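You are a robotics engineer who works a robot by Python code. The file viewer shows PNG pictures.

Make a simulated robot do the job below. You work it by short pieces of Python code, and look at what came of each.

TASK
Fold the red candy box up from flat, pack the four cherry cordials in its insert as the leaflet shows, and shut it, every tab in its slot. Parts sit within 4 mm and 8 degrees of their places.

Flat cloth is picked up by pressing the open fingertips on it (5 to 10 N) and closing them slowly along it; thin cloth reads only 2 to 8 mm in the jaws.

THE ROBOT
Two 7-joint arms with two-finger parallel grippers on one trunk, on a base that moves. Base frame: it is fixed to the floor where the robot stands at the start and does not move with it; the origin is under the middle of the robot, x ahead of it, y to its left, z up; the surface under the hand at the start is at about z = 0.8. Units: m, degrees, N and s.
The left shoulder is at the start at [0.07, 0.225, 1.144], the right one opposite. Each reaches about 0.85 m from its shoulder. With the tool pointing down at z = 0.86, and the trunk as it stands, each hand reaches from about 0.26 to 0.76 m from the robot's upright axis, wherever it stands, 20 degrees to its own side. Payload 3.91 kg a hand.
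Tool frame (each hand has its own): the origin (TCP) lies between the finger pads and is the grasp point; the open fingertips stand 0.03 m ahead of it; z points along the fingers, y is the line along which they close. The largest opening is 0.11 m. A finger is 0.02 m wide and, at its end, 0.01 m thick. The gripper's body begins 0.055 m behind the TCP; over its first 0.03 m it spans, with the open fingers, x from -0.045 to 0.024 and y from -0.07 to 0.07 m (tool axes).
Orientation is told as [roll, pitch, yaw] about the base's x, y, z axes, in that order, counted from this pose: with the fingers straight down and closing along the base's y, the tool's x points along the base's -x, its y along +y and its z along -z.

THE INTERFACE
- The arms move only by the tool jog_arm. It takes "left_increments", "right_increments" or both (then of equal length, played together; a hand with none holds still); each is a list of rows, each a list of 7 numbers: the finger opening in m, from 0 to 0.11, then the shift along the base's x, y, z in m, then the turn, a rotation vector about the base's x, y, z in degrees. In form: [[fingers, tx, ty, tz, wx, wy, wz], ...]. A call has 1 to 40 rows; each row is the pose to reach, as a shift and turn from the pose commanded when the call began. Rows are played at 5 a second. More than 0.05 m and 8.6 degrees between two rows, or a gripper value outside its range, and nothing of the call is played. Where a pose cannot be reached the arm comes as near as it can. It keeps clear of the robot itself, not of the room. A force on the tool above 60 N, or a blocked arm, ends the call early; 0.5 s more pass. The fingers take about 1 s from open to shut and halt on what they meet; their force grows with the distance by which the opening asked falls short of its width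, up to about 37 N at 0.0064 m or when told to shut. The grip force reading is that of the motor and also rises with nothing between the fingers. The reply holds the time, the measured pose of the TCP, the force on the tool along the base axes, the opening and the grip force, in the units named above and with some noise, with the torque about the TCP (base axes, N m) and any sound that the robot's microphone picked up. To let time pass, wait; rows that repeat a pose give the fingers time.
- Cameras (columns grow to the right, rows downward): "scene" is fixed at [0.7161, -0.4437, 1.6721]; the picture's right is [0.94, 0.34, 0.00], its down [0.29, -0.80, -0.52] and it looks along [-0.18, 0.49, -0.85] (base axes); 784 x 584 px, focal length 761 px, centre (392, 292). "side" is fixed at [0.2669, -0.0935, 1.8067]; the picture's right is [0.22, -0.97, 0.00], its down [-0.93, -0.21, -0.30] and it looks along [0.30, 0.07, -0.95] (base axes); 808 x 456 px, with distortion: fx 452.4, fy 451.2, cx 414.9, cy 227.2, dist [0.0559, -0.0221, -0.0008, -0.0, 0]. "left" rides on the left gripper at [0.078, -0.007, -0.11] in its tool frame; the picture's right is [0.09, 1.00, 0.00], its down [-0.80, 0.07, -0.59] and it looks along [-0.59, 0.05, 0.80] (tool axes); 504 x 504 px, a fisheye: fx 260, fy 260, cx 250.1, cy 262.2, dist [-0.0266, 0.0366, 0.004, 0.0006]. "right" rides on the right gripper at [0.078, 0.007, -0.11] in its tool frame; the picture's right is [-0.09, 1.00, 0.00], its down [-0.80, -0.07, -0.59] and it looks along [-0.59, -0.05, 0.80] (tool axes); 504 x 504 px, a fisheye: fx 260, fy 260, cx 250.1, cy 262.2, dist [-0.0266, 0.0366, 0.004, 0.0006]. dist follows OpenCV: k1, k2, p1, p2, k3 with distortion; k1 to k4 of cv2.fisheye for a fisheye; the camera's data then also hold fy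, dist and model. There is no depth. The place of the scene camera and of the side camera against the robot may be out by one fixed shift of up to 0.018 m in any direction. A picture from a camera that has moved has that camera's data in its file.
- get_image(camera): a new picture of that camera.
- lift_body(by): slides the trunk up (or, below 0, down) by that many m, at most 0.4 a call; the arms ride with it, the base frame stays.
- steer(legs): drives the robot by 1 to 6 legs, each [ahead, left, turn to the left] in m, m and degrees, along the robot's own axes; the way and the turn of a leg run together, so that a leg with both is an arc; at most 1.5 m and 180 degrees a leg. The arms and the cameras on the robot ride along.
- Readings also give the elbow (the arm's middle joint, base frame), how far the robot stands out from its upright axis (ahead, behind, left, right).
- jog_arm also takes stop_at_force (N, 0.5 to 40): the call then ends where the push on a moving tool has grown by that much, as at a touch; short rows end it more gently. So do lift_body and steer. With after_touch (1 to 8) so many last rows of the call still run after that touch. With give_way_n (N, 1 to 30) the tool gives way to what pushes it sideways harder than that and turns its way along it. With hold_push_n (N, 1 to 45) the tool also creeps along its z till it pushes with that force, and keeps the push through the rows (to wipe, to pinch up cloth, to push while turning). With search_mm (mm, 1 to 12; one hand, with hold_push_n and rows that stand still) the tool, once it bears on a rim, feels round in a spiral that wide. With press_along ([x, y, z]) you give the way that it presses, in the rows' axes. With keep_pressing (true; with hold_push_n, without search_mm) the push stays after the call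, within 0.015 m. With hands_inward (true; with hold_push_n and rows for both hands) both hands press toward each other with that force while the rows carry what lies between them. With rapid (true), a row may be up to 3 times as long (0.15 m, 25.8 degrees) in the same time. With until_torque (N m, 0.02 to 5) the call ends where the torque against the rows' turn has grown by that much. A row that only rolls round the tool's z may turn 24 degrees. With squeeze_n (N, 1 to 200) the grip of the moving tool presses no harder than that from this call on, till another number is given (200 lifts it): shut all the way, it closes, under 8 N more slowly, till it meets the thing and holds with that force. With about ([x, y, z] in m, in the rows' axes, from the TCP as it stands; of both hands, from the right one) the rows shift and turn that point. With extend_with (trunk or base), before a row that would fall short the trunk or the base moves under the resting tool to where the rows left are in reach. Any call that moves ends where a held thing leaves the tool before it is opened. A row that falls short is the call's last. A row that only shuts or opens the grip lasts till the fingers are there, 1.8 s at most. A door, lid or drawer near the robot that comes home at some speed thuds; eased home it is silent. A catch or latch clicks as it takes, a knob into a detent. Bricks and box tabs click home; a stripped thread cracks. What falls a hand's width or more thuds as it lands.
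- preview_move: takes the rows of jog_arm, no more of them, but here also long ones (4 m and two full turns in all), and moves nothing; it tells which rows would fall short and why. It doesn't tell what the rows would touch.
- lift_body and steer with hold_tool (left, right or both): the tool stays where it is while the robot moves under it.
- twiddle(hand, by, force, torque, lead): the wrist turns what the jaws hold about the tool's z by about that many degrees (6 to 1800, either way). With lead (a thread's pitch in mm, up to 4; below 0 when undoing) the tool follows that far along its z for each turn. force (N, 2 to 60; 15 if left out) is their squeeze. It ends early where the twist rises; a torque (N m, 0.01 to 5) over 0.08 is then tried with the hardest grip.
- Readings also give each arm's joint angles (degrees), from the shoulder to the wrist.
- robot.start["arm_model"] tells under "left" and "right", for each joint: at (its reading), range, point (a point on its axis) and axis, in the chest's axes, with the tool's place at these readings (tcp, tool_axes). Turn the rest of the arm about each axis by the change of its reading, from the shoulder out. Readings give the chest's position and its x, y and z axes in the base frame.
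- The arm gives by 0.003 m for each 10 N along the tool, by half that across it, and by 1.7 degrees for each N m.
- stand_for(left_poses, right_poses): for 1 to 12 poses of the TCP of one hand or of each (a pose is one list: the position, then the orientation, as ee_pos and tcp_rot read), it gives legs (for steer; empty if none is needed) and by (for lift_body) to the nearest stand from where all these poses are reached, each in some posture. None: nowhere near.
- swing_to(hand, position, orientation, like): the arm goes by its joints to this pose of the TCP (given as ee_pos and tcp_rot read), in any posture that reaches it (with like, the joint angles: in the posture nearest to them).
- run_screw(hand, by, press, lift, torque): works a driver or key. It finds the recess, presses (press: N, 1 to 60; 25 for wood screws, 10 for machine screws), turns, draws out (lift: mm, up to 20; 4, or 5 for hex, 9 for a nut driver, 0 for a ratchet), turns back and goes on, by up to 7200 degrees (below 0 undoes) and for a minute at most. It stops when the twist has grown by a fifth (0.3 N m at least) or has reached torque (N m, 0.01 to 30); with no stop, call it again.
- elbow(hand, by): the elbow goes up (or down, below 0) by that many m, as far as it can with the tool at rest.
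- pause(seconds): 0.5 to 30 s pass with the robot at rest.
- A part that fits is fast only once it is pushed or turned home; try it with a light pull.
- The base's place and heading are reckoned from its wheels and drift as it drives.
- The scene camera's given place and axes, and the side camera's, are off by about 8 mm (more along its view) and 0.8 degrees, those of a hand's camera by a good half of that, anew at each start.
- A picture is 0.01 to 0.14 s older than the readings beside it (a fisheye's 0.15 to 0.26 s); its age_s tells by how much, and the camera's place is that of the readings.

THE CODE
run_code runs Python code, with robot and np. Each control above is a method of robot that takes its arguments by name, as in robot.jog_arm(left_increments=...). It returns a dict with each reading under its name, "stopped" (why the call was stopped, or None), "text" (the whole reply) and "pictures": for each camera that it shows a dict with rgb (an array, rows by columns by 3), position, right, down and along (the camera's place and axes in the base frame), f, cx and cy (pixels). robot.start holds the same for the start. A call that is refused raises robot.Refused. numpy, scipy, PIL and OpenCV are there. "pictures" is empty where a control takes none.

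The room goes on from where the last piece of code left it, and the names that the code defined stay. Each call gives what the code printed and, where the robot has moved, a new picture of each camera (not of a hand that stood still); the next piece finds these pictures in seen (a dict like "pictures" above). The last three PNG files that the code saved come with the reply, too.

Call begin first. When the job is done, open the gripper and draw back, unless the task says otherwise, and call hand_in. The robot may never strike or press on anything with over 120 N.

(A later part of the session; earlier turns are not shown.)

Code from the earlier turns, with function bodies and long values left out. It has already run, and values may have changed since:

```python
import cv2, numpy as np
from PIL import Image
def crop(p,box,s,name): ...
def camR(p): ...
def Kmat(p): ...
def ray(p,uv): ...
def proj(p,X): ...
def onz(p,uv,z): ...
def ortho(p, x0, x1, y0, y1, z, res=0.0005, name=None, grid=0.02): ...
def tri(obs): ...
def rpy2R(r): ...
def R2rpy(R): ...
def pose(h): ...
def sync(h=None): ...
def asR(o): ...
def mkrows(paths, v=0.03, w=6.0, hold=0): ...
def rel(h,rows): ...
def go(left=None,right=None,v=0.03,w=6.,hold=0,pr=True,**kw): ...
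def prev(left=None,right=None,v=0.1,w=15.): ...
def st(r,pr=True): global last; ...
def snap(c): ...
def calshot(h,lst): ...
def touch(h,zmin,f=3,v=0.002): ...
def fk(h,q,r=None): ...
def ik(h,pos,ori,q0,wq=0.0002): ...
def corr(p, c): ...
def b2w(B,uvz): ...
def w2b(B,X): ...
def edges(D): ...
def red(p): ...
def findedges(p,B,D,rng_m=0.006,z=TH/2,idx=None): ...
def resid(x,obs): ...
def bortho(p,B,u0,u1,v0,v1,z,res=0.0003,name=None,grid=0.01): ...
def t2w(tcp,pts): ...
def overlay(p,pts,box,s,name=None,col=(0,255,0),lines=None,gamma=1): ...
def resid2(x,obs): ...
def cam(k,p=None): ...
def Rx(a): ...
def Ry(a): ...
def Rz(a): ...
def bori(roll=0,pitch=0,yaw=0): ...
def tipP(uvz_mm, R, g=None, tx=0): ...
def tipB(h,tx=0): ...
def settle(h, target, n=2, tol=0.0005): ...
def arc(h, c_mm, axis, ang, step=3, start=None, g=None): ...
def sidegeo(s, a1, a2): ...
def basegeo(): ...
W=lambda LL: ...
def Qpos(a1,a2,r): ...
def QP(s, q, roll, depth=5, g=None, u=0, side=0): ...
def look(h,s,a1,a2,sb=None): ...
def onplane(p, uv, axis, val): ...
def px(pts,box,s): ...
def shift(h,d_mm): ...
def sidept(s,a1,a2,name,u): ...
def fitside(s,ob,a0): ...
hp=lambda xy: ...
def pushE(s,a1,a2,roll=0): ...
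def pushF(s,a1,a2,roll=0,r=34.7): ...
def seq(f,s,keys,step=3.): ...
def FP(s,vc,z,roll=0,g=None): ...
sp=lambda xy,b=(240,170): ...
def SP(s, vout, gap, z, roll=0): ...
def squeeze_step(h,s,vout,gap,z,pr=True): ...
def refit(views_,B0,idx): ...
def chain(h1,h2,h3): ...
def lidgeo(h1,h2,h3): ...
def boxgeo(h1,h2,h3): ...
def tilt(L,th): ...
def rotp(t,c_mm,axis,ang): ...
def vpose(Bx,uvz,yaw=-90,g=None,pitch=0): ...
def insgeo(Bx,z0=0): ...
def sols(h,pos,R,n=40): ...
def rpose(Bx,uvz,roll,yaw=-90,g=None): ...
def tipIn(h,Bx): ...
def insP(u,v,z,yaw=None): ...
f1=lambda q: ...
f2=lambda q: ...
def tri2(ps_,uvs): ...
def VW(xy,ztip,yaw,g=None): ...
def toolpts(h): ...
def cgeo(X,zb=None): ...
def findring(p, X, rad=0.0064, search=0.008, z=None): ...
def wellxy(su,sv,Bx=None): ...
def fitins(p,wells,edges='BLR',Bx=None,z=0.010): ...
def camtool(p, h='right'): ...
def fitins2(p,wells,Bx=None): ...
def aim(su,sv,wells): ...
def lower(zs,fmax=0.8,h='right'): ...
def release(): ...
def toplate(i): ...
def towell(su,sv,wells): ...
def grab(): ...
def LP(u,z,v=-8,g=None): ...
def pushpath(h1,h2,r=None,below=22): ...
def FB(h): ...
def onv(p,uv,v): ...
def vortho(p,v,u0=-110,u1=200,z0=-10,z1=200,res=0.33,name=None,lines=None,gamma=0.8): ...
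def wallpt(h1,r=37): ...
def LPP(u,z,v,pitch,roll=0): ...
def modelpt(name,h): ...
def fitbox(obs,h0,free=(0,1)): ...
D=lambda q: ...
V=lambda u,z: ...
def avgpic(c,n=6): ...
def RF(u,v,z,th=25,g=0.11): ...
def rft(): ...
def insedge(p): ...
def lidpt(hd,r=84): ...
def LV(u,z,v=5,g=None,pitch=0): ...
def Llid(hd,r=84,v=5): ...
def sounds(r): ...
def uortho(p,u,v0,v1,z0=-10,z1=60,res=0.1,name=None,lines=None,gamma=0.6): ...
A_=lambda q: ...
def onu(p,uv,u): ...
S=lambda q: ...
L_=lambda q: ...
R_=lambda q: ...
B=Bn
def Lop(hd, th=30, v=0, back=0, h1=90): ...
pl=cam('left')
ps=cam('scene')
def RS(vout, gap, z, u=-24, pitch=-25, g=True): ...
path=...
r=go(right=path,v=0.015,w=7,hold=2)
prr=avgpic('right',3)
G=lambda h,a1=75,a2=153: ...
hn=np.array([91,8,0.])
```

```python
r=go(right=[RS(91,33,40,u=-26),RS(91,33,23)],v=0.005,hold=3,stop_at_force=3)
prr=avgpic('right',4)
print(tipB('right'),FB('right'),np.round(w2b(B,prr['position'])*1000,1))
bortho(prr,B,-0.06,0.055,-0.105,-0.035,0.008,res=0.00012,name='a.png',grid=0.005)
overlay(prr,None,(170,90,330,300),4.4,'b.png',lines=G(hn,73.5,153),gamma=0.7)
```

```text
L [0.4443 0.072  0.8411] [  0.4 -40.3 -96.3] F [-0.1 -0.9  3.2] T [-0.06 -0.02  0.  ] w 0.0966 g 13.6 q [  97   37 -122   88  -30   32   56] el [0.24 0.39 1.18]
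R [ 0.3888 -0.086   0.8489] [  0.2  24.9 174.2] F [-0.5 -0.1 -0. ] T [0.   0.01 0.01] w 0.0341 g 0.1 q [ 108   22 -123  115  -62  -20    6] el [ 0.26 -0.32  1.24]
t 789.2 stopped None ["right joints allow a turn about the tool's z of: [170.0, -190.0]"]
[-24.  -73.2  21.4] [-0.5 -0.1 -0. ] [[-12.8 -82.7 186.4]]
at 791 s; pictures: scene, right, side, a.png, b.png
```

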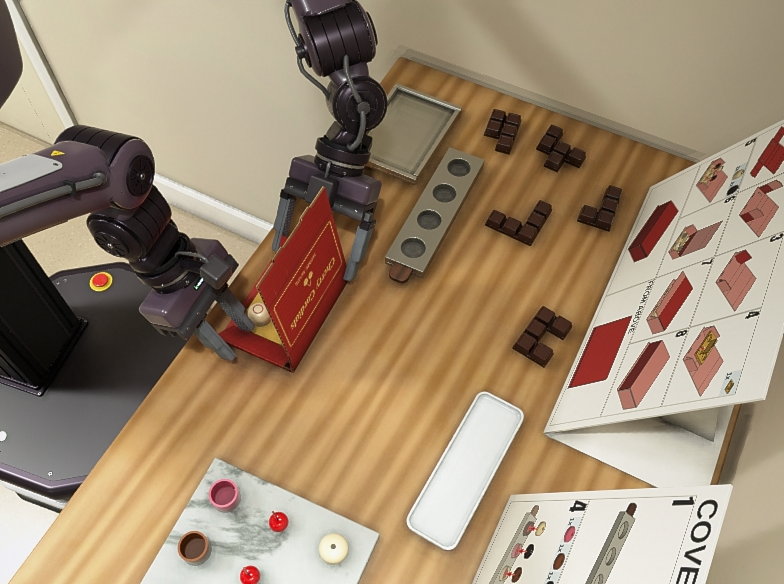

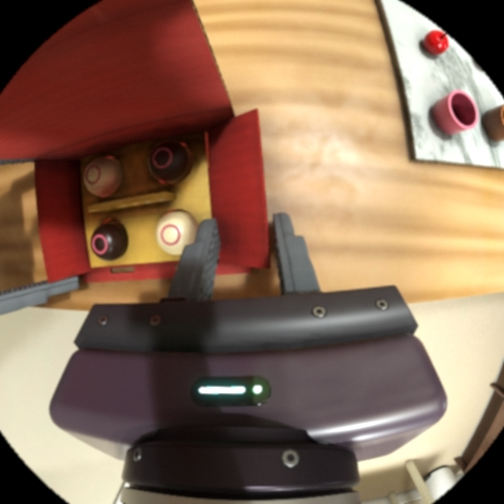

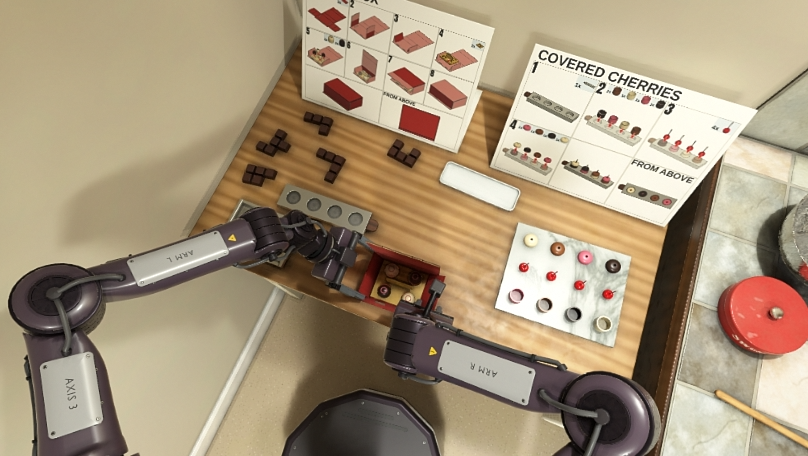

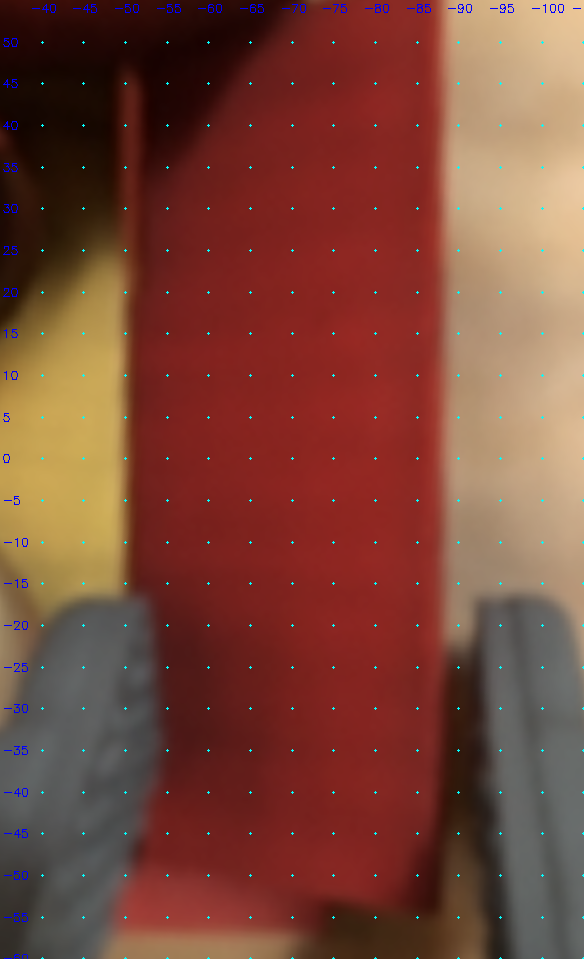

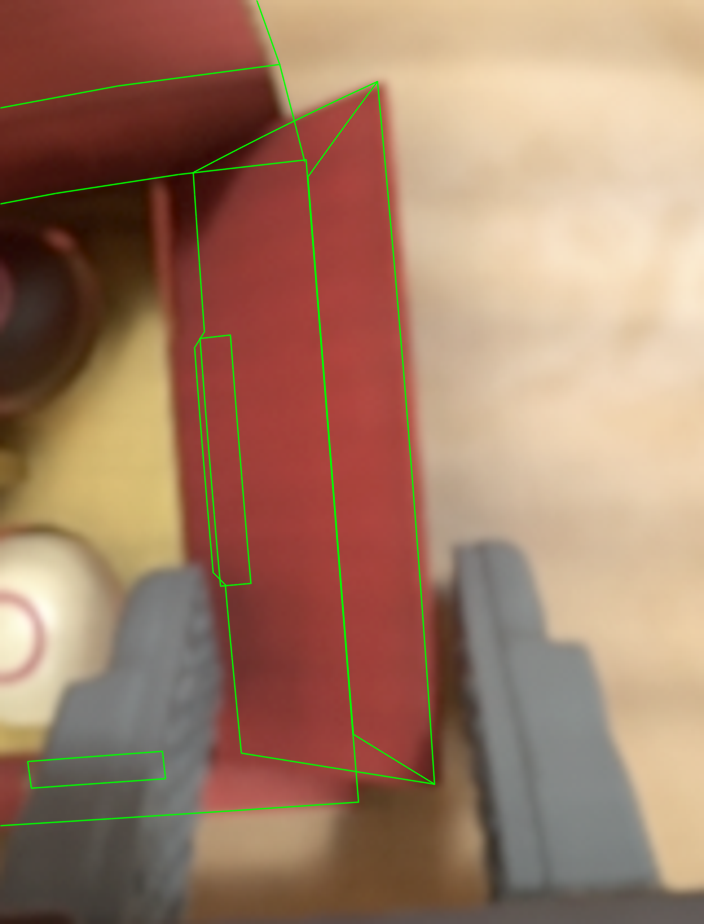

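```python
def rstep(vout,gap,z=23,look=True,name='a.png'):
    t=RS(vout,gap,z)
    r=go(right=[t],v=0.001,hold=4,pr=False)
    print('vout',vout,'gap',gap,'tip',tipB('right'),'w',r['right_grip_width'],'g',r['right_grasp_force'],'FR',FB('right'),'FL',FB('left'),r['stopped'],sounds(r))
    if look:
        global prr
        prr=avgpic('right',4)
        return bortho(prr,B,-0.03,0.055,-0.095,-0.04,0.002,res=0.00012,name=name,grid=0.005)
a=rstep(88.5,27,name=None)
b=rstep(87.5,22,name=None)
Image.fromarray((255*(np.hstack([a,b])/255.)**0.65).astype(np.uint8)).save('a.png')
```

```text
vout 88.5 gap 27 tip [-24.1 -73.1  21.5] w 0.0273 g 0.0 FR [-0.1 -0.1  0.6] FL [-0.3 -1.   3.5] None []
vout 87.5 gap 22 tip [-24.5 -75.8  20.8] w 0.0223 g 0.0 FR [0.3 0.3 0.3] FL [-0.1 -0.7  3.4] None []
at 798 s; pictures: scene, right, side, a.png
```

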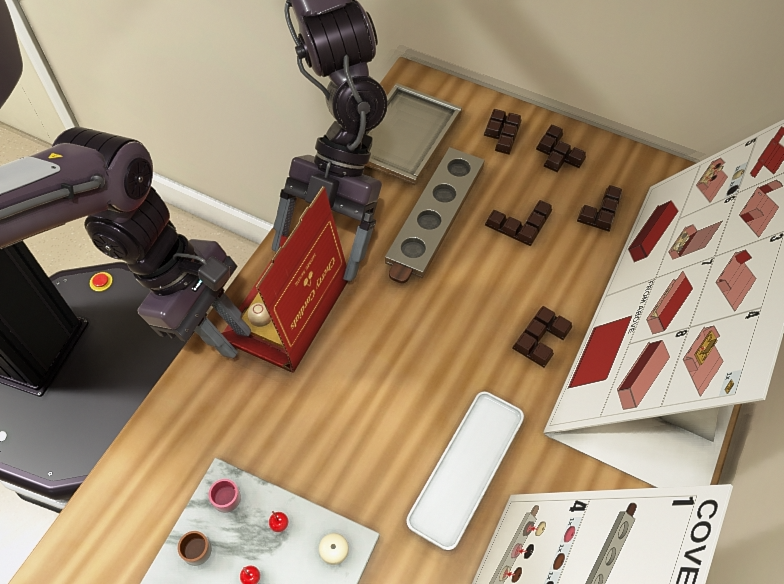

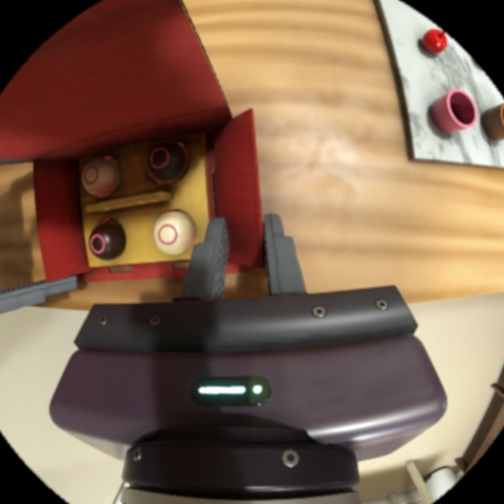

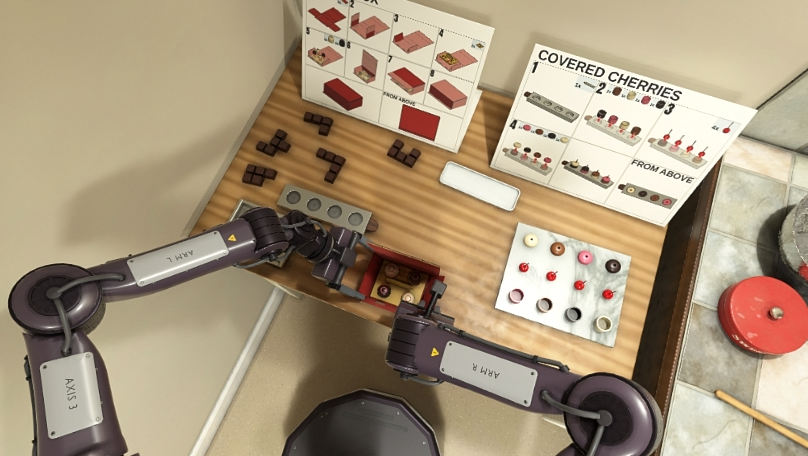

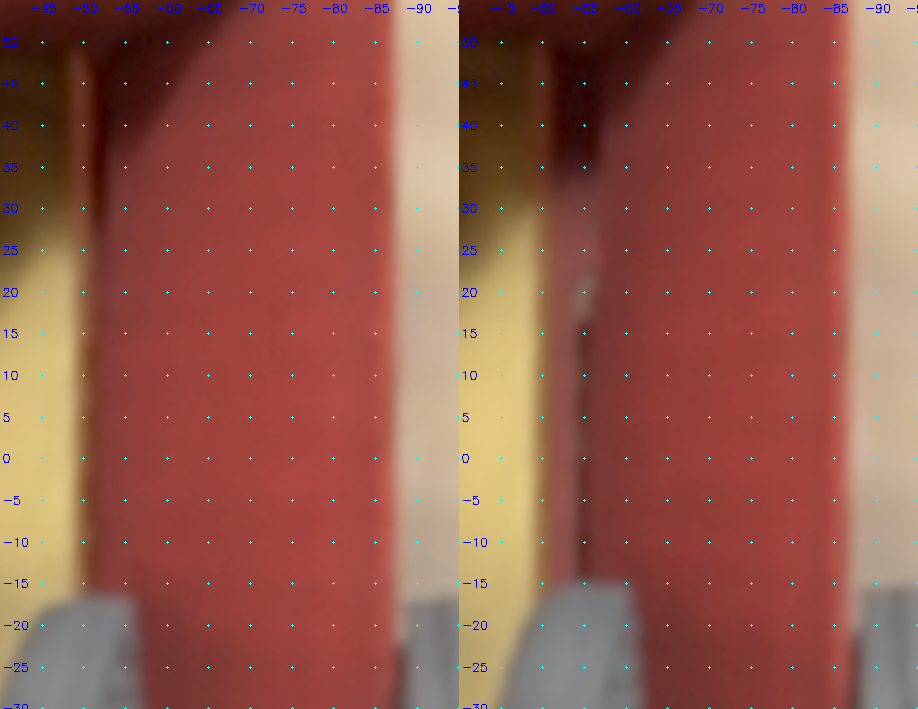

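```python
a=rstep(84,18.5,name=None)
b=rstep(80.5,15.3,name=None)
Image.fromarray((255*(np.hstack([a,b])/255.)**0.65).astype(np.uint8)).save('a.png')
```

```text
vout 84 gap 18.5 tip [-24.6 -74.2  21.8] w 0.0177 g 1.9 FR [0.1 0.1 0.9] FL [-0.2 -0.5  3.4] None []
vout 80.5 gap 15.3 tip [-24.7 -71.6  21.9] w 0.0147 g 3.5 FR [-0.3  0.5  1. ] FL [-0.3 -1.   2.9] None []
at 805 s; pictures: scene, right, side, a.png
```

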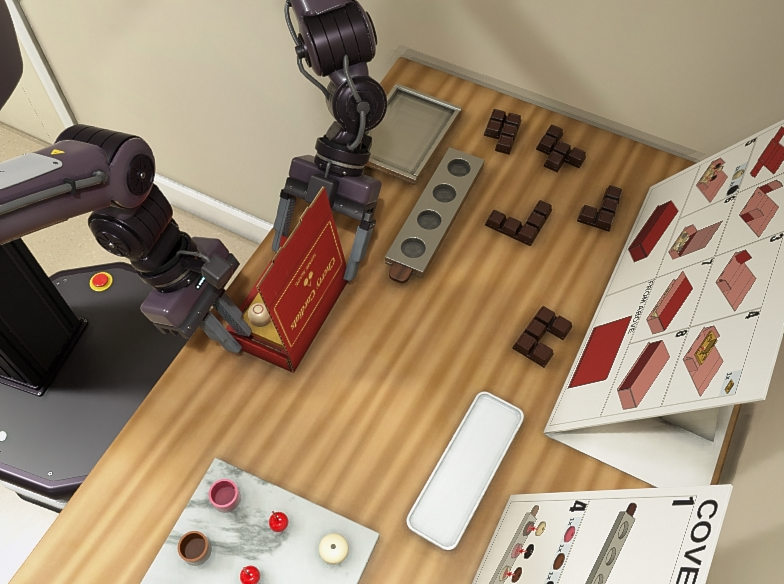

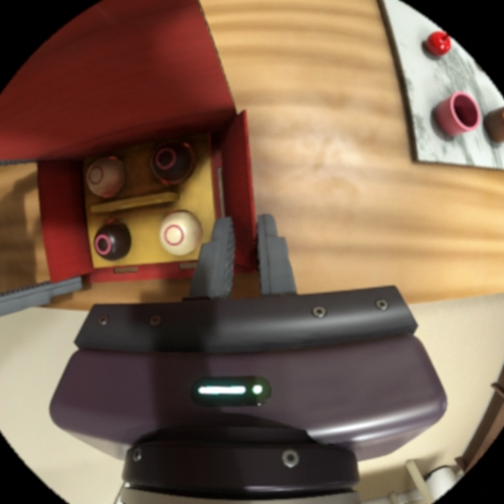

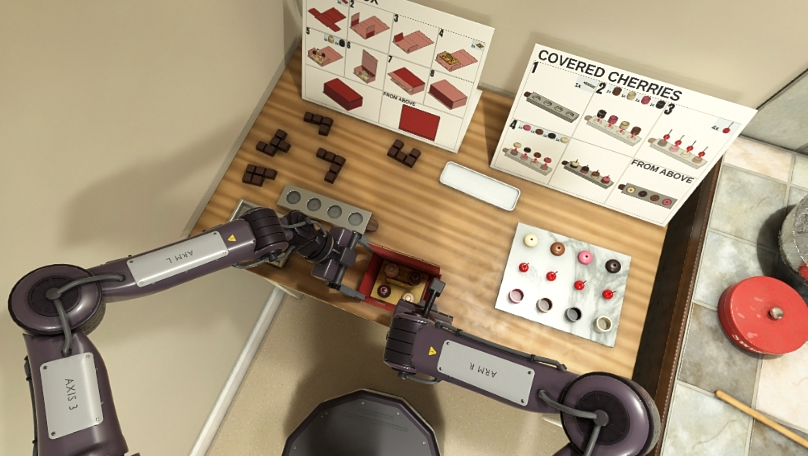

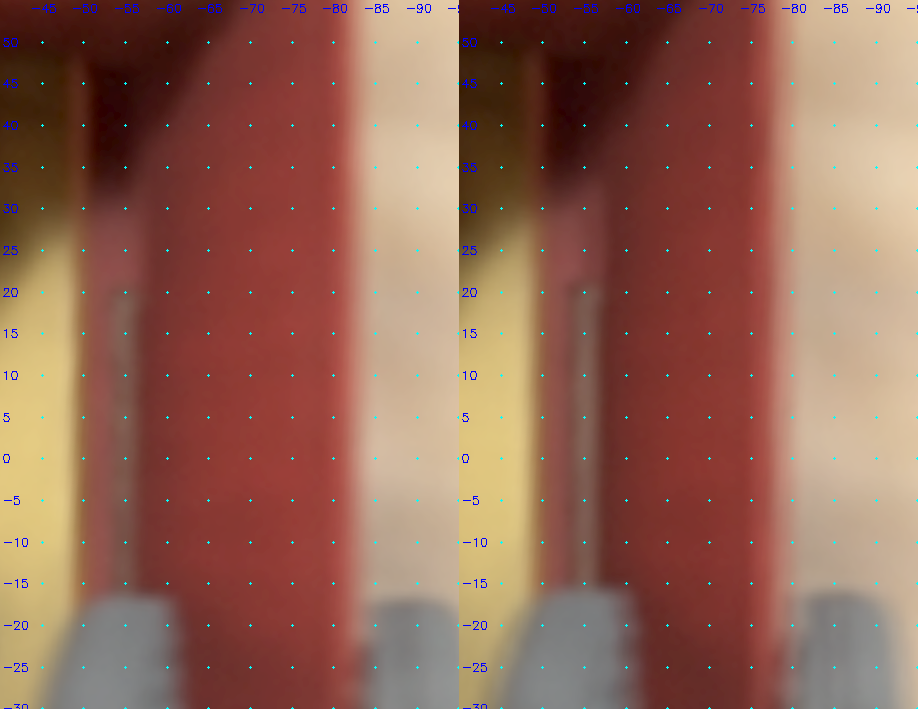

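```python
r=go(right=[RS(79,15.3,23,g=False)],v=0.0007,hold=3,pr=False); print(FB('right'),sounds(r))
a=rstep(76.8,12.2,name=None)
Image.fromarray((255*(a/255.)**0.65).astype(np.uint8)).save('a.png')
```

```text
[-0.6 -0.5  0.6] ['heard: click']
vout 76.8 gap 12.2 tip [-22.9 -70.6  22.9] w 0.0134 g 7.9 FR [ 0.1  0.1 -0.1] FL [0.3 0.  2.8] None []
at 810 s; pictures: scene, side, a.png
```

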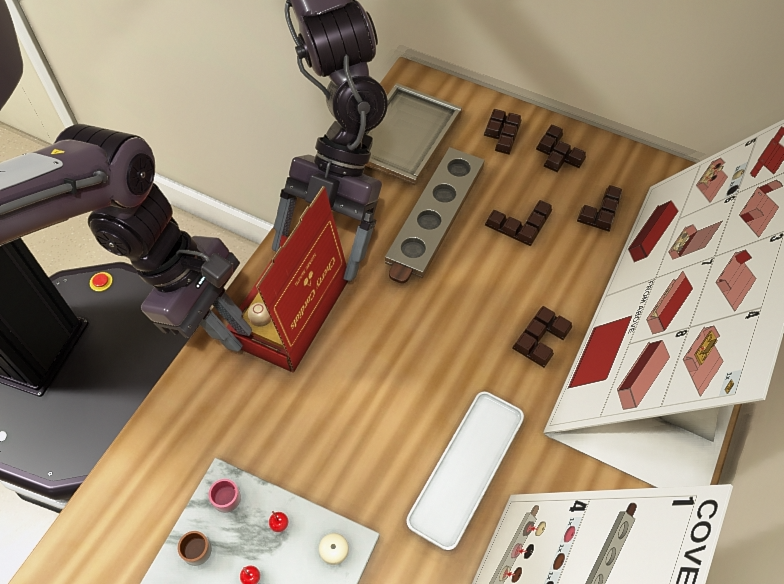

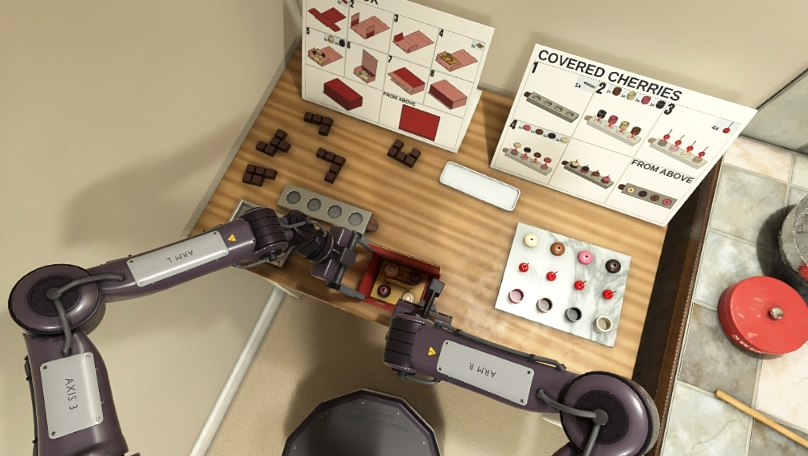

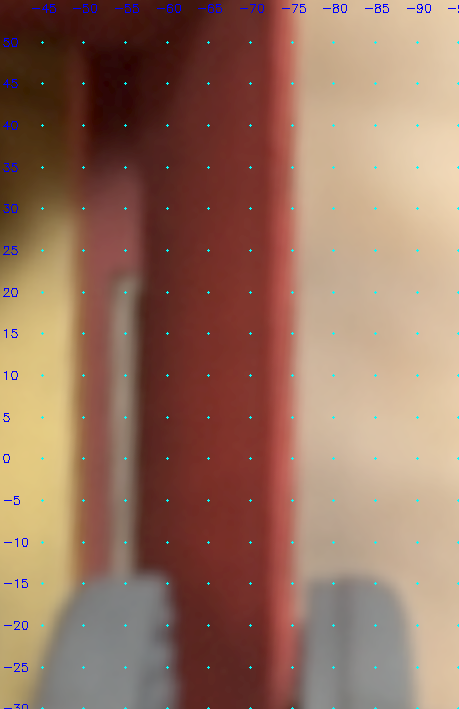

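```python
r=go(right=[(None,None,0.024)],hold=5,pr=False); print(sounds(r),FB('right'))
r=go(right=[RS(82.7,24,62,u=-36)],v=0.006,hold=2,pr=False); print(sounds(r),FB('right'))
prr=avgpic('right',4); ps=cam('scene')
G=lambda h,a1=88,a2=160: W(sidegeo(1,88,160)+sidegeo(-1,a1,a2)+basegeo()+lidgeo(*h))
overlay(prr,None,(60,90,300,290),3.8,'a.png',lines=G(hn),gamma=0.7)
bortho(prr,B,-0.065,0.06,-0.09,0.09,0.010,res=0.0002,name='b.png')
overlay(ps,None,(200,170,400,390),4,'c.png',lines=G(hn))
```

```text
[] [ 0.1 -0.   0.1]
[] [-0.2 -0.4 -0.2]
at 815 s; pictures: scene, right, side, a.png, b.png, c.png
```

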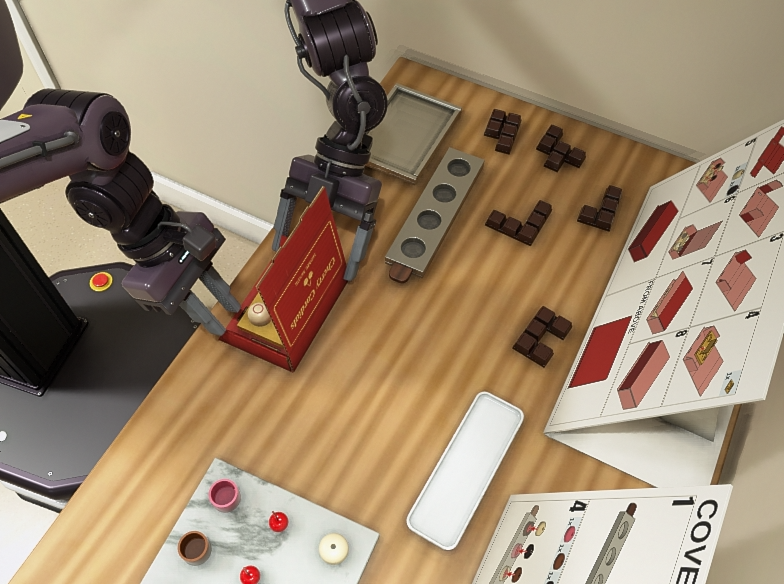

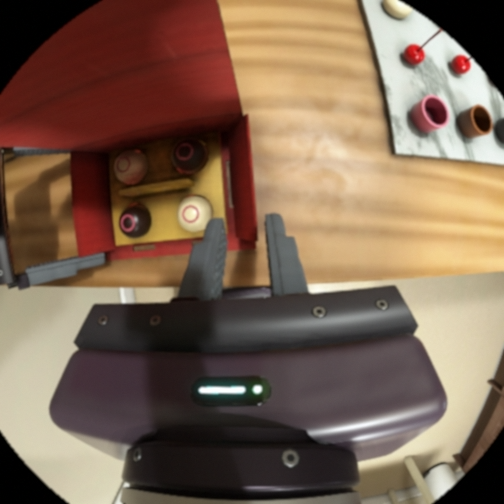

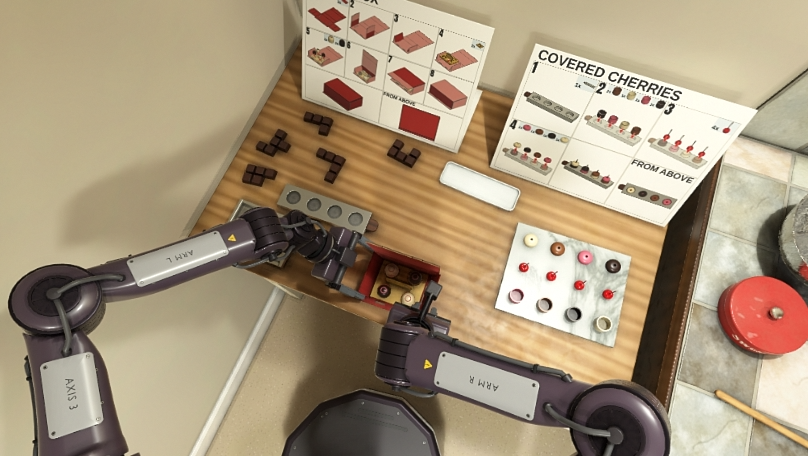

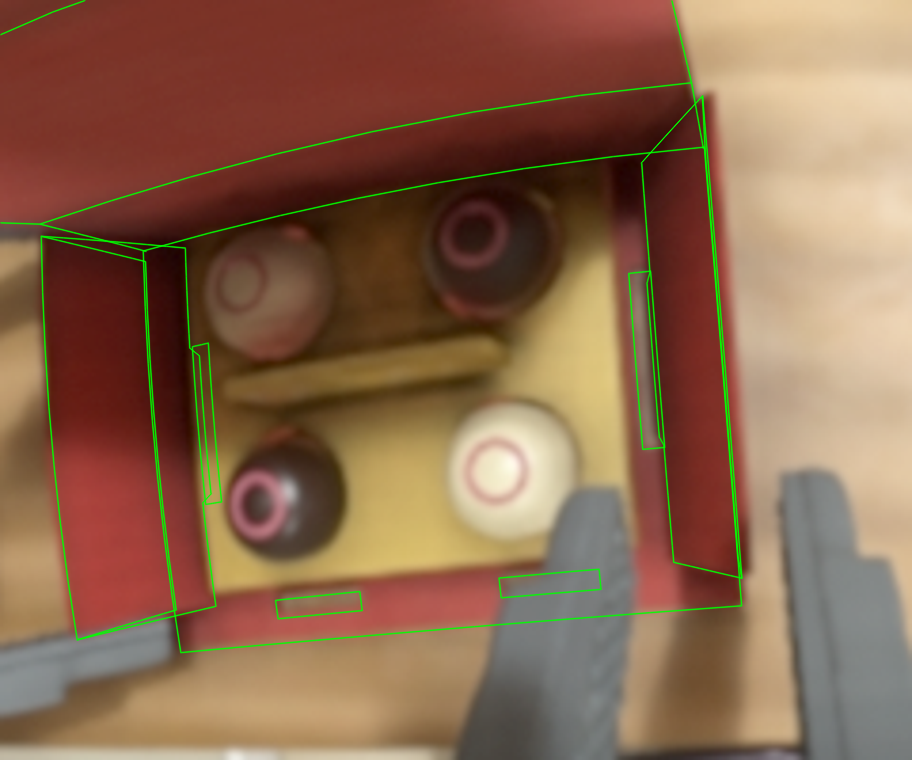

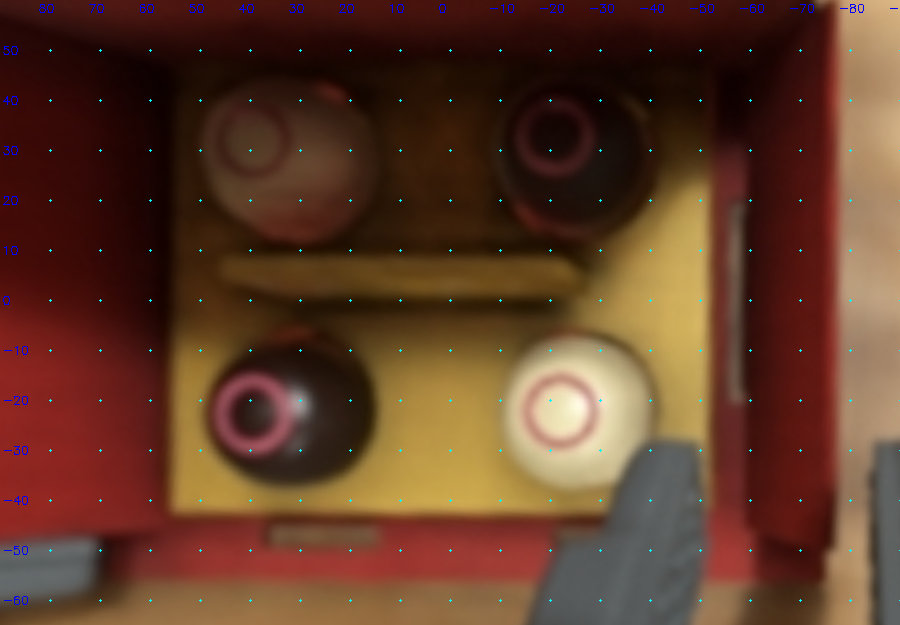

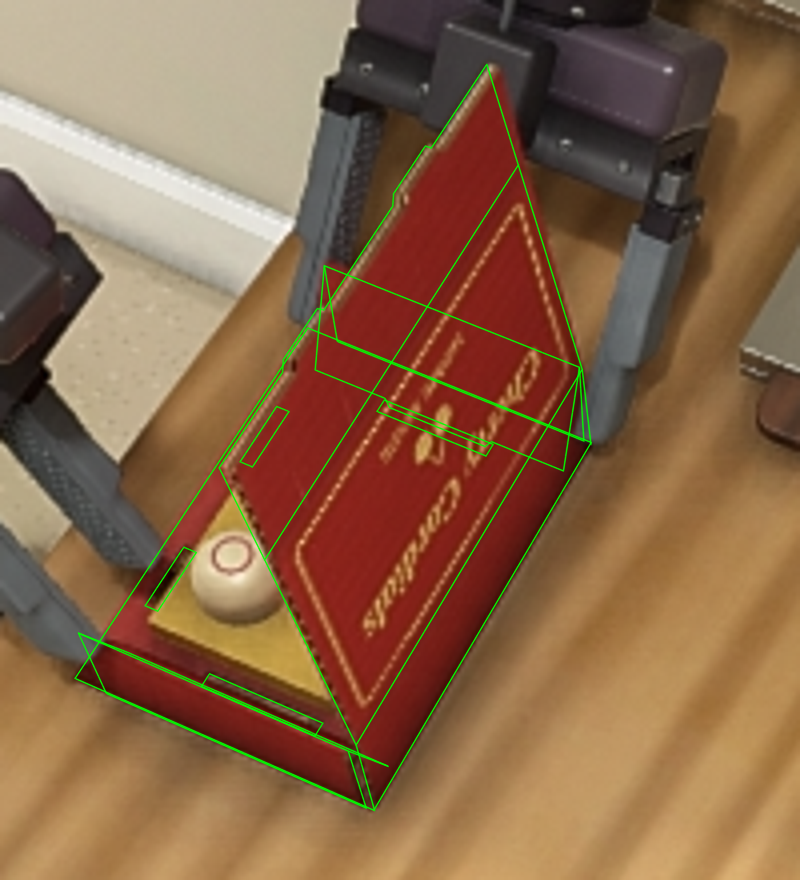

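```python
t=vpose(B,(-55,5,62),yaw=180,g=0.0,pitch=-25)
prev(right=[t])
r=go(right=[vpose(B,(-55,-70,70),yaw=180,pitch=-25),t],v=0.012,hold=3,stop_at_force=5)
prr=avgpic('right',5)
print(np.round(w2b(B,prr['position'])*1000,1))
im=bortho(prr,B,-0.065,0.06,-0.09,0.09,0.010,res=0.0002,name=None)
Image.fromarray((255*(im/255.)**0.65).astype(np.uint8)).save('a.png')
im=bortho(prr,B,-0.065,0.06,-0.09,0.09,0.002,res=0.0002,name=None)
Image.fromarray((255*(im/255.)**0.65).astype(np.uint8)).save('b.png')
print(insedge(avgpic('scene',3)))
```

```text
every row is in reach
L [0.4444 0.0718 0.8414] [  0.3 -40.1 -96.3] F [ 0.1 -0.6  2.9] T [-0.06 -0.06  0.02] w 0.0966 g 13.5 q [  97   38 -122   88  -30   32   56] el [0.24 0.39 1.18]
R [ 0.3652 -0.0043  0.8889] [  0.   24.9 174. ] F [-0.4  0.  -0.5] T [0.04 0.   0.02] w 0.0001 g 26.7 q [ 111    8 -114  111  -70  -12   18] el [ 0.27 -0.25  1.26]
t 819.7 stopped None ["right joints allow a turn about the tool's z of: [160.0, -200.0]"]
[[-42.5  -3.3 225.2]]
(np.float64(-44.5), np.float64(-49.7))
at 823 s; pictures: scene, right, side, a.png, b.png
```

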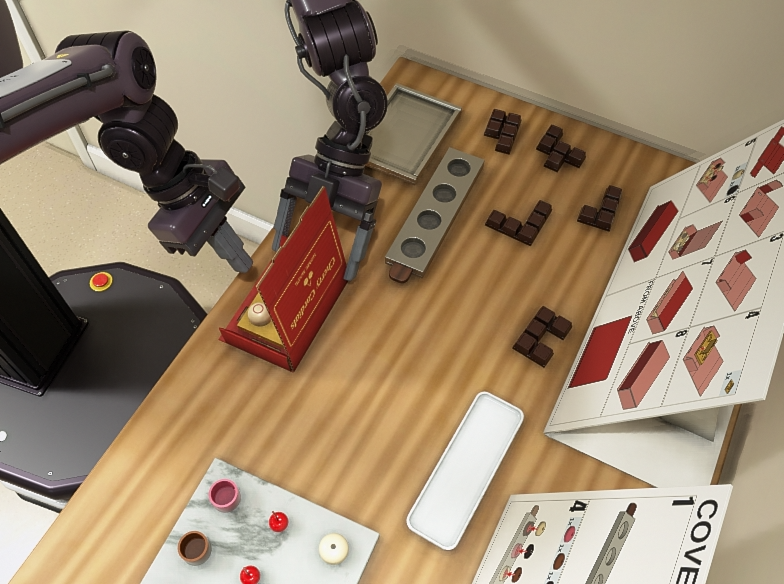

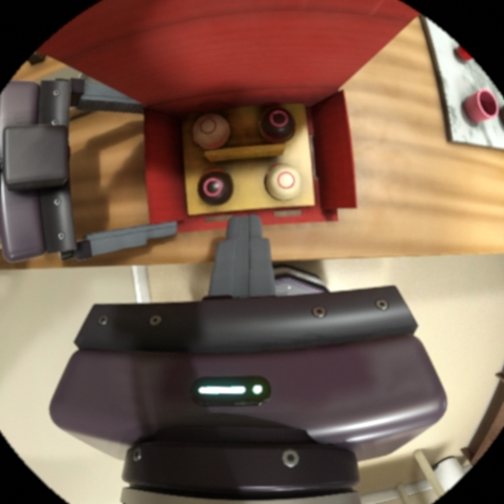

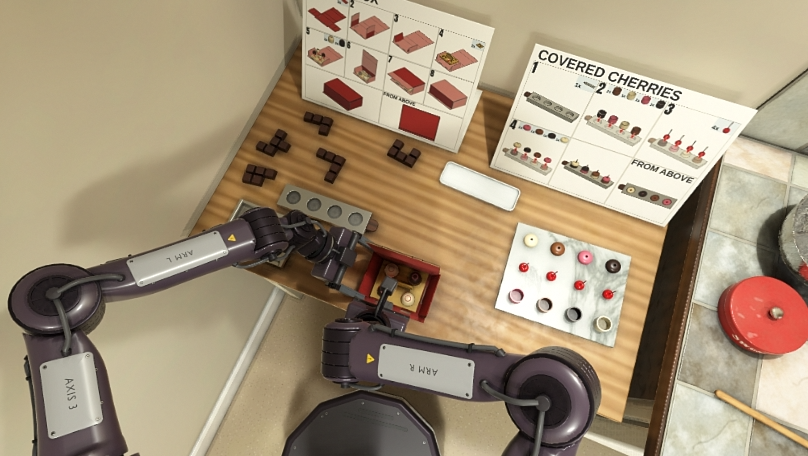

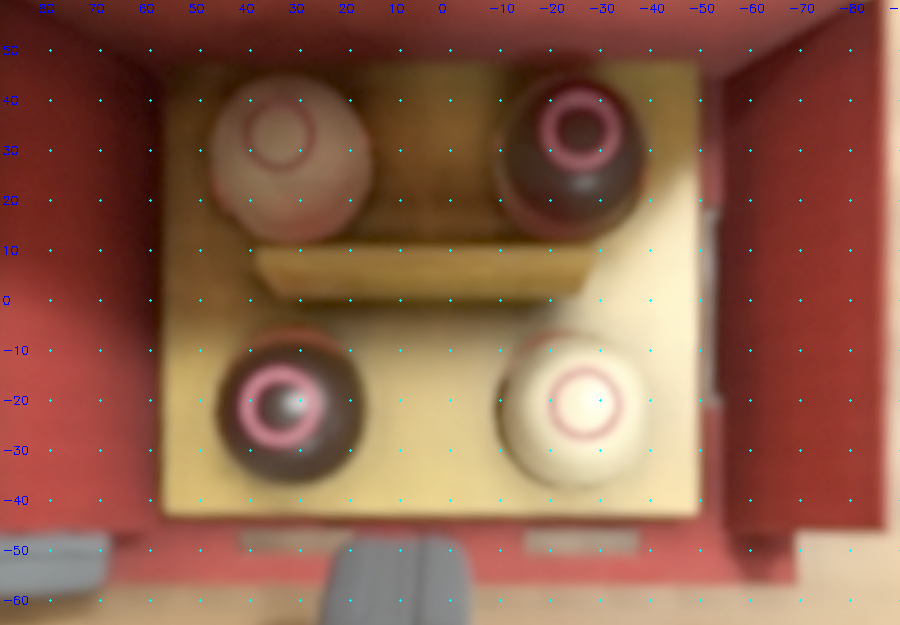

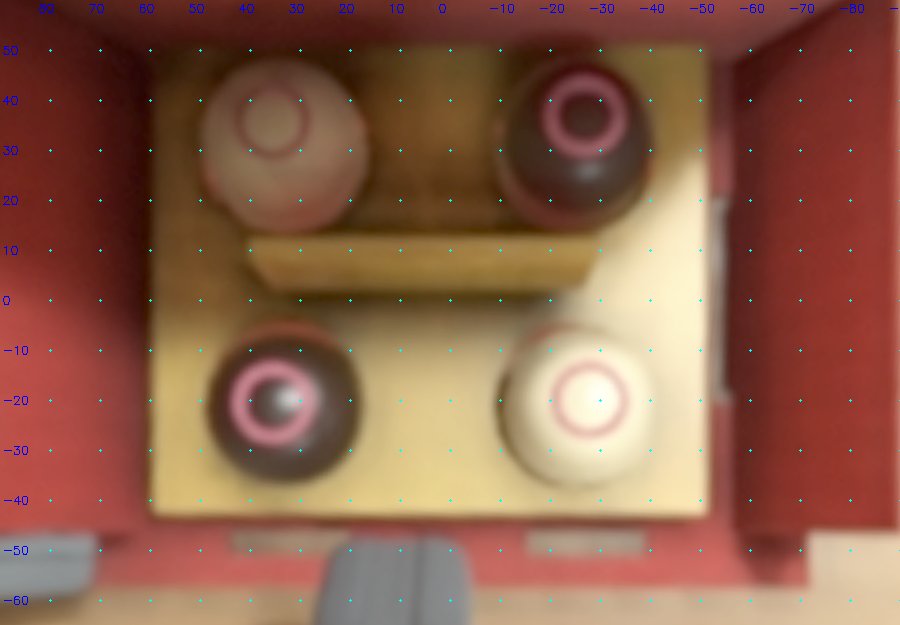

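```python
p0=avgpic('right',4); s0=avgpic('scene',4)
robot.pause(seconds=20)
p1=avgpic('right',4); s1=avgpic('scene',4)
def shiftof(pa,pb,box):
    a=cv2.cvtColor(pa['rgb'],cv2.COLOR_RGB2GRAY).astype(np.float32); b=cv2.cvtColor(pb['rgb'],cv2.COLOR_RGB2GRAY).astype(np.float32)
    x0,y0,x1,y1=box; M=np.eye(2,3,dtype=np.float32); M[0,2]=x0; M[1,2]=y0
    cc,M=cv2.findTransformECC(a[y0:y1,x0:x1],b,M,cv2.MOTION_TRANSLATION,(3,100,1e-6),None,1)
    return np.round([M[0,2]-x0,M[1,2]-y0,cc],2)
print('insert',shiftof(p0,p1,(195,140,305,205)),'box corner',shiftof(p0,p1,(322,190,370,235)))
print(insedge(s0),insedge(s1))
print('box since t=767', shiftof(ps,s1,(275,352,305,378)))
```

```text
insert [-0.15  0.02  1.  ] box corner [-0.09  0.01  1.  ]
(np.float64(-44.5), np.float64(-49.7)) (np.float64(-44.5), np.float64(-49.5))
box since t=767 [ 0.2  -0.21  0.99]
at 849 s; pictures: scene, side
```

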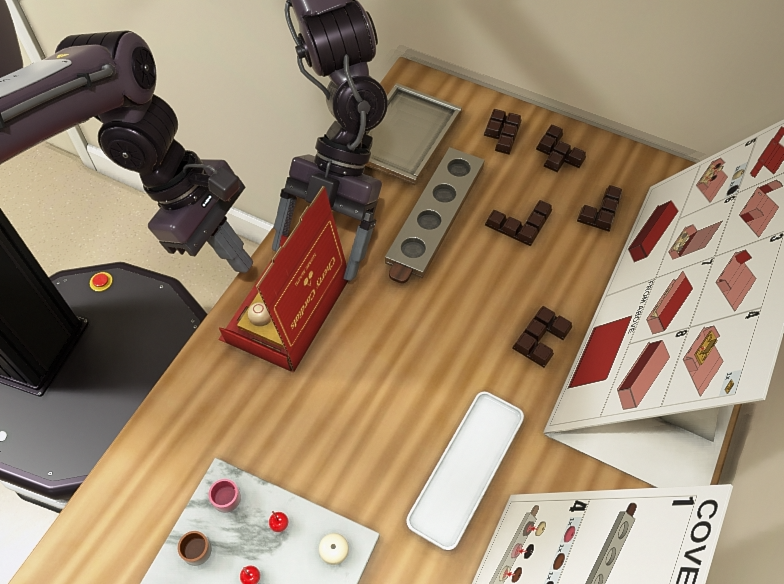

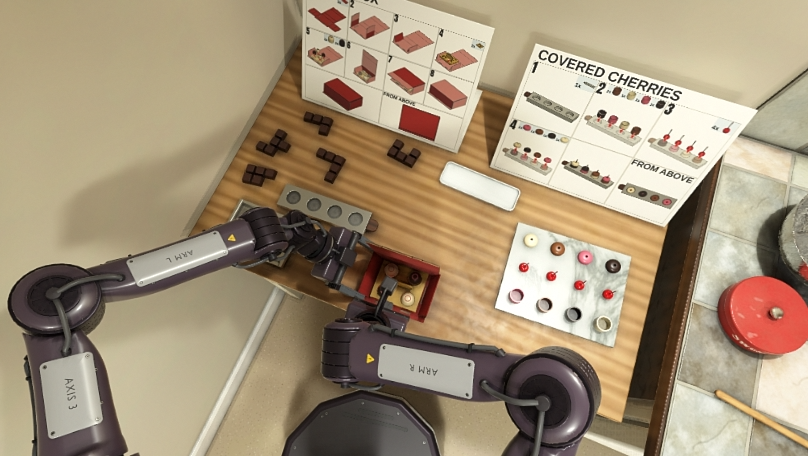

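```python
s1=avgpic('scene',4)
overlay(s1,None,(240,180,360,300),7,'a.png',lines=G(hn))
def FG(h,ang,camup=True,r=26,vtip=-52,tilt=0,g=None,dn=0):
    # right hand on the flap's right edge; flap folded by ang; tool z along +v (tilted toward the hinge by tilt)
    P3=chain(h[0],h[1],0)[2]; a=np.radians(h[0]+h[1]+ang); d=np.array([np.cos(a),0,np.sin(a)]); n=np.array([-np.sin(a),0,np.cos(a)])
    t=np.radians(tilt); z=np.array([0,1.,0])*np.cos(t)-d*np.sin(t); x=(d*np.cos(t)+np.array([0,1.,0])*np.sin(t))*(1 if camup else -1); y=np.cross(z,x)
    R=Rz(B[2])@np.c_[x,y,z]; tip=np.array([P3[0],vtip,P3[1]])+r*d+dn*n
    return (b2w(B,tip/1000.)[0]-R@np.array([0,0,0.03]),R,g)
for cu in(True,False):
  for tl in(0,25):
    t=FG(hn,0,cu,tilt=tl); S=sols('right',t[0],t[1],16); print('camup',cu,'tilt',tl,len(S))
    for q,el in S[::max(1,len(S)//4)]:
        q0=q.copy(); es=[]
        for ang in range(0,121,15):
            t=FG(hn,ang,cu,tilt=tl); q,e=ik('right',t[0],t[1],q); es.append(e)
        print('  ',np.round(q0),np.round(el,2),'->',np.round(q),round(max(es),4))
```

```text
camup True tilt 0 4
   [  88.   54. -125.   90.   36.   48. -101.] [ 0.18 -0.46  1.14] -> [  72.   34. -128.   55.   84.   61. -172.] 0.3453
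   [  48.   56.  -62.   92.  -21.   50. -135.] [ 0.13 -0.46  1.05] -> [  72.   34. -128.   55.   84.   61. -172.] 0.3453
   [  33.   45.  -33.   88.  -52.   43. -153.] [ 0.13 -0.43  0.99] -> [  72.   34. -128.   55.   84.   61. -172.] 0.3453
   [  28.   26.   -5.   80.  -83.   24. -169.] [ 0.14 -0.35  0.93] -> [  72.   34. -128.   55.   84.   61. -172.] 0.3453
camup True tilt 25 6
   [  89.   62. -100.  103.  -22.   34. -122.] [ 0.15 -0.48  1.16] -> [  34.   17.  -54.   42.   84.   99. -172.] 0.5488
   [  37.   38.  -19.   94.  -78.   11. -149.] [ 0.15 -0.4   0.98] -> [  34.   17.  -54.   42.   84.   99. -172.] 0.5488
   [-52. 147.  10. 101.  43.  29. -87.] [ 0.2  -0.38  1.3 ] -> [ -66.  147.    5.  101.   64.   12. -172.] 0.8179
   [-52. 147.  10. 101.  43.  29. -87.] [ 0.2  -0.38  1.3 ] -> [ -66.  147.    5.  101.   64.   12. -172.] 0.8179
   [-54. 139.  19. 102.  30.  32. -94.] [ 0.19 -0.42  1.28] -> [ -66.  147.    5.  101.   64.   12. -172.] 0.8179
   [ -66.  125.   44.  103.    3.   35. -109.] [ 0.16 -0.46  1.22] -> [ -66.  147.    5.  101.   64.   12. -172.] 0.8179
camup False tilt 0 5
   [  98.   45. -147.   86.   58.   41.   92.] [ 0.21 -0.43  1.18] -> [  92.   43. -147.   85.   60.   40.  -32.] 0.0001
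   [ 67.  59. -92.  93.   6.  51.  61.] [ 0.15 -0.47  1.09] -> [  78.   55. -118.   90.   30.   49.  -50.] 0.0
   [ 42.  54. -52.  91. -30.  49.  40.] [ 0.13 -0.46  1.03] -> [ 53.  58. -79.  92.  -5.  52. -70.] 0.0
   [ 32.  41. -27.  86. -59.  40.  23.] [ 0.13 -0.42  0.97] -> [ 37.  53. -52.  90. -31.  49. -86.] 0.0
   [ 28.  27.  -7.  80. -82.  25.  11.] [ 0.14 -0.36  0.93] -> [  27.   40.  -25.   85.  -61.   40. -104.] 0.0001
camup False tilt 25 9
   [ 119.   52. -144.  103.   10.   35.   75.] [ 0.17 -0.45  1.24] -> [  77.   45. -141.   90.   73.   21.  -40.] 0.0001
   [ 59.  58. -59. 100. -45.  28.  46.] [ 0.14 -0.47  1.08] -> [ 34.  57. -74.  98.  26.  39. -64.] 0.0001
   [ 36.  32. -12.  93. -84.   6.  29.] [ 0.16 -0.38  0.96] -> [  3.  33. -15.  97. -35.  37. -99.] 0.0001
   [-55. 137.  21. 102.  27.  33.  85.] [ 0.19 -0.42  1.28] -> [-66. 147.   4. 109.  65.   2. -34.] 0.4507
   [-66. 125.  44. 103.   3.  35.  71.] [ 0.16 -0.46  1.22] -> [-66. 147.   4. 109.  65.   2. -34.] 0.4507
at 850 s; pictures: scene, side, a.png
```

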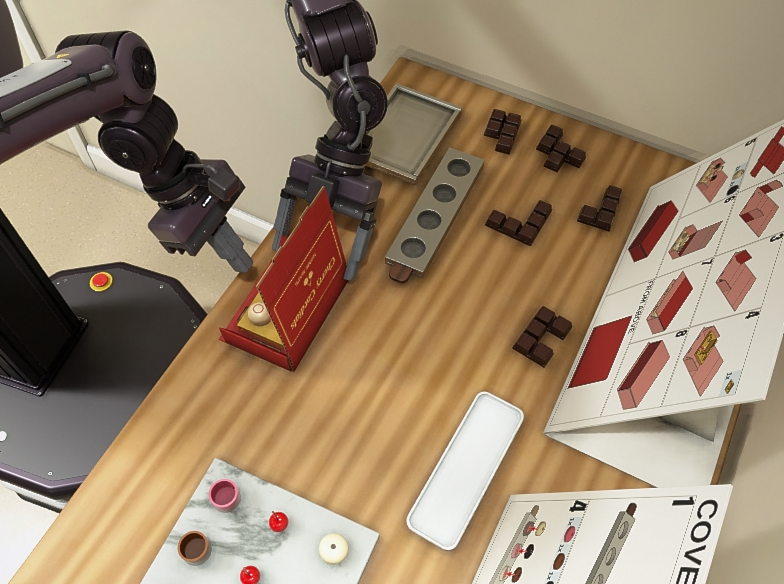

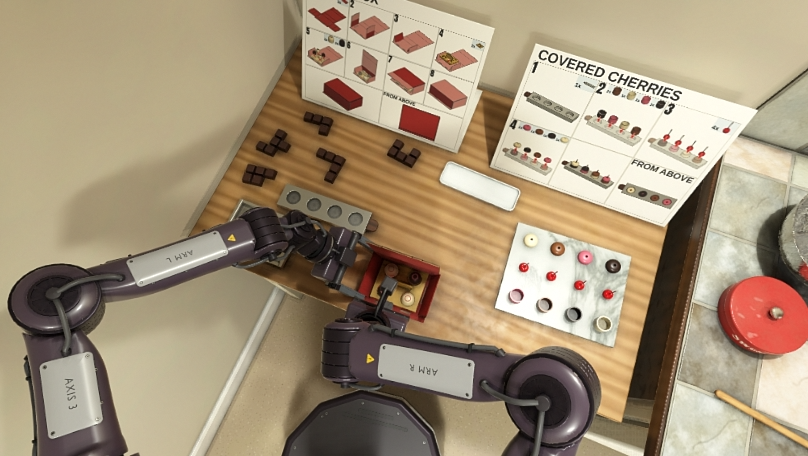

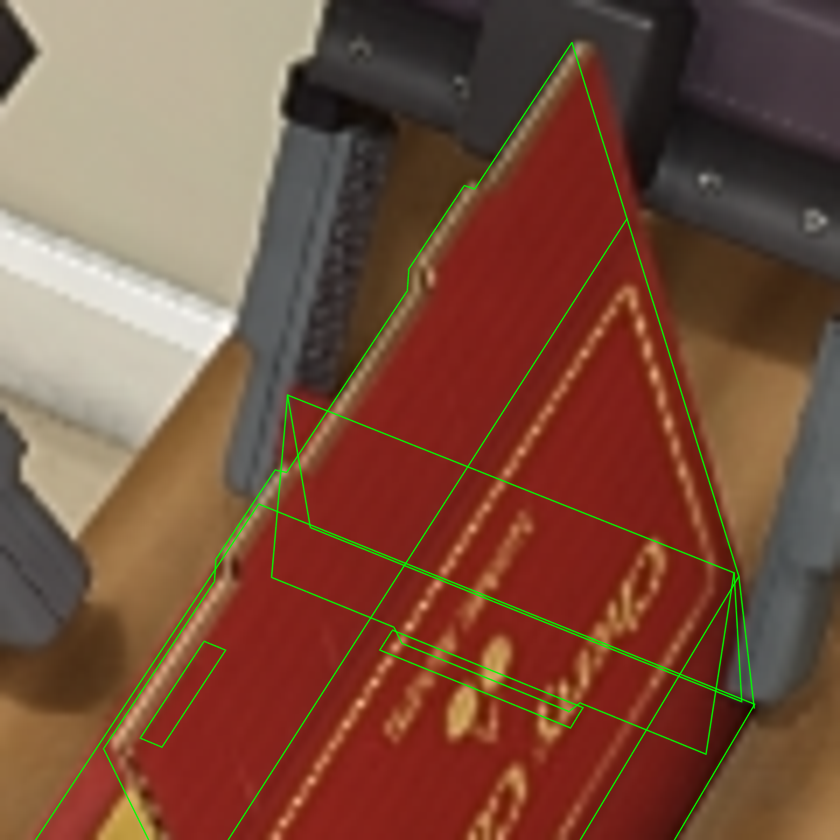

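```python
hn=np.array([91,7.4,0.])
path=[vpose(B,(-55,-120,100),yaw=180,pitch=-25),QP(-1,[130,150],-25,0,g=0.03,u=-15),FG(hn,0,False,vtip=-105,g=0.03)]
prev(right=path+[FG(hn,a,False) for a in range(0,121,15)])
r=go(right=path,v=0.015,w=7,hold=2)
prr=avgpic('right',4)
overlay(prr,None,(130,120,400,340),3.3,'a.png',lines=G(hn),gamma=0.7)
print(tipB('right'),chain(*hn))
```

```text
every row is in reach
L [0.4441 0.0708 0.8399] [  0.3 -40.  -96.3] F [0.  0.5 3.1] T [-0.06 -0.06  0.05] w 0.0966 g 13.5 q [  96   37 -122   88  -29   32   56] el [0.24 0.39 1.18]
R [ 0.4495 -0.1535  0.9692] [-87.8 -81.6 171.8] F [-0.2 -0.   0.2] T [0.04 0.   0.03] w 0.0294 g 0.0 q [ 67  65 -92  92   6  57  62] el [ 0.12 -0.49  1.11]
t 858.3 stopped None ["right joints allow a turn about the tool's z of: [160.0, -260.0]"]
[  30.9 -103.9  168.7] (array([49.5,  1. ]), array([48.7234, 45.4932]), array([ 34.2611, 143.4312]), array([ 27.9796, 185.9699]), array([ 27.5413, 188.9377]))
at 860 s; pictures: scene, right, side, a.png
```

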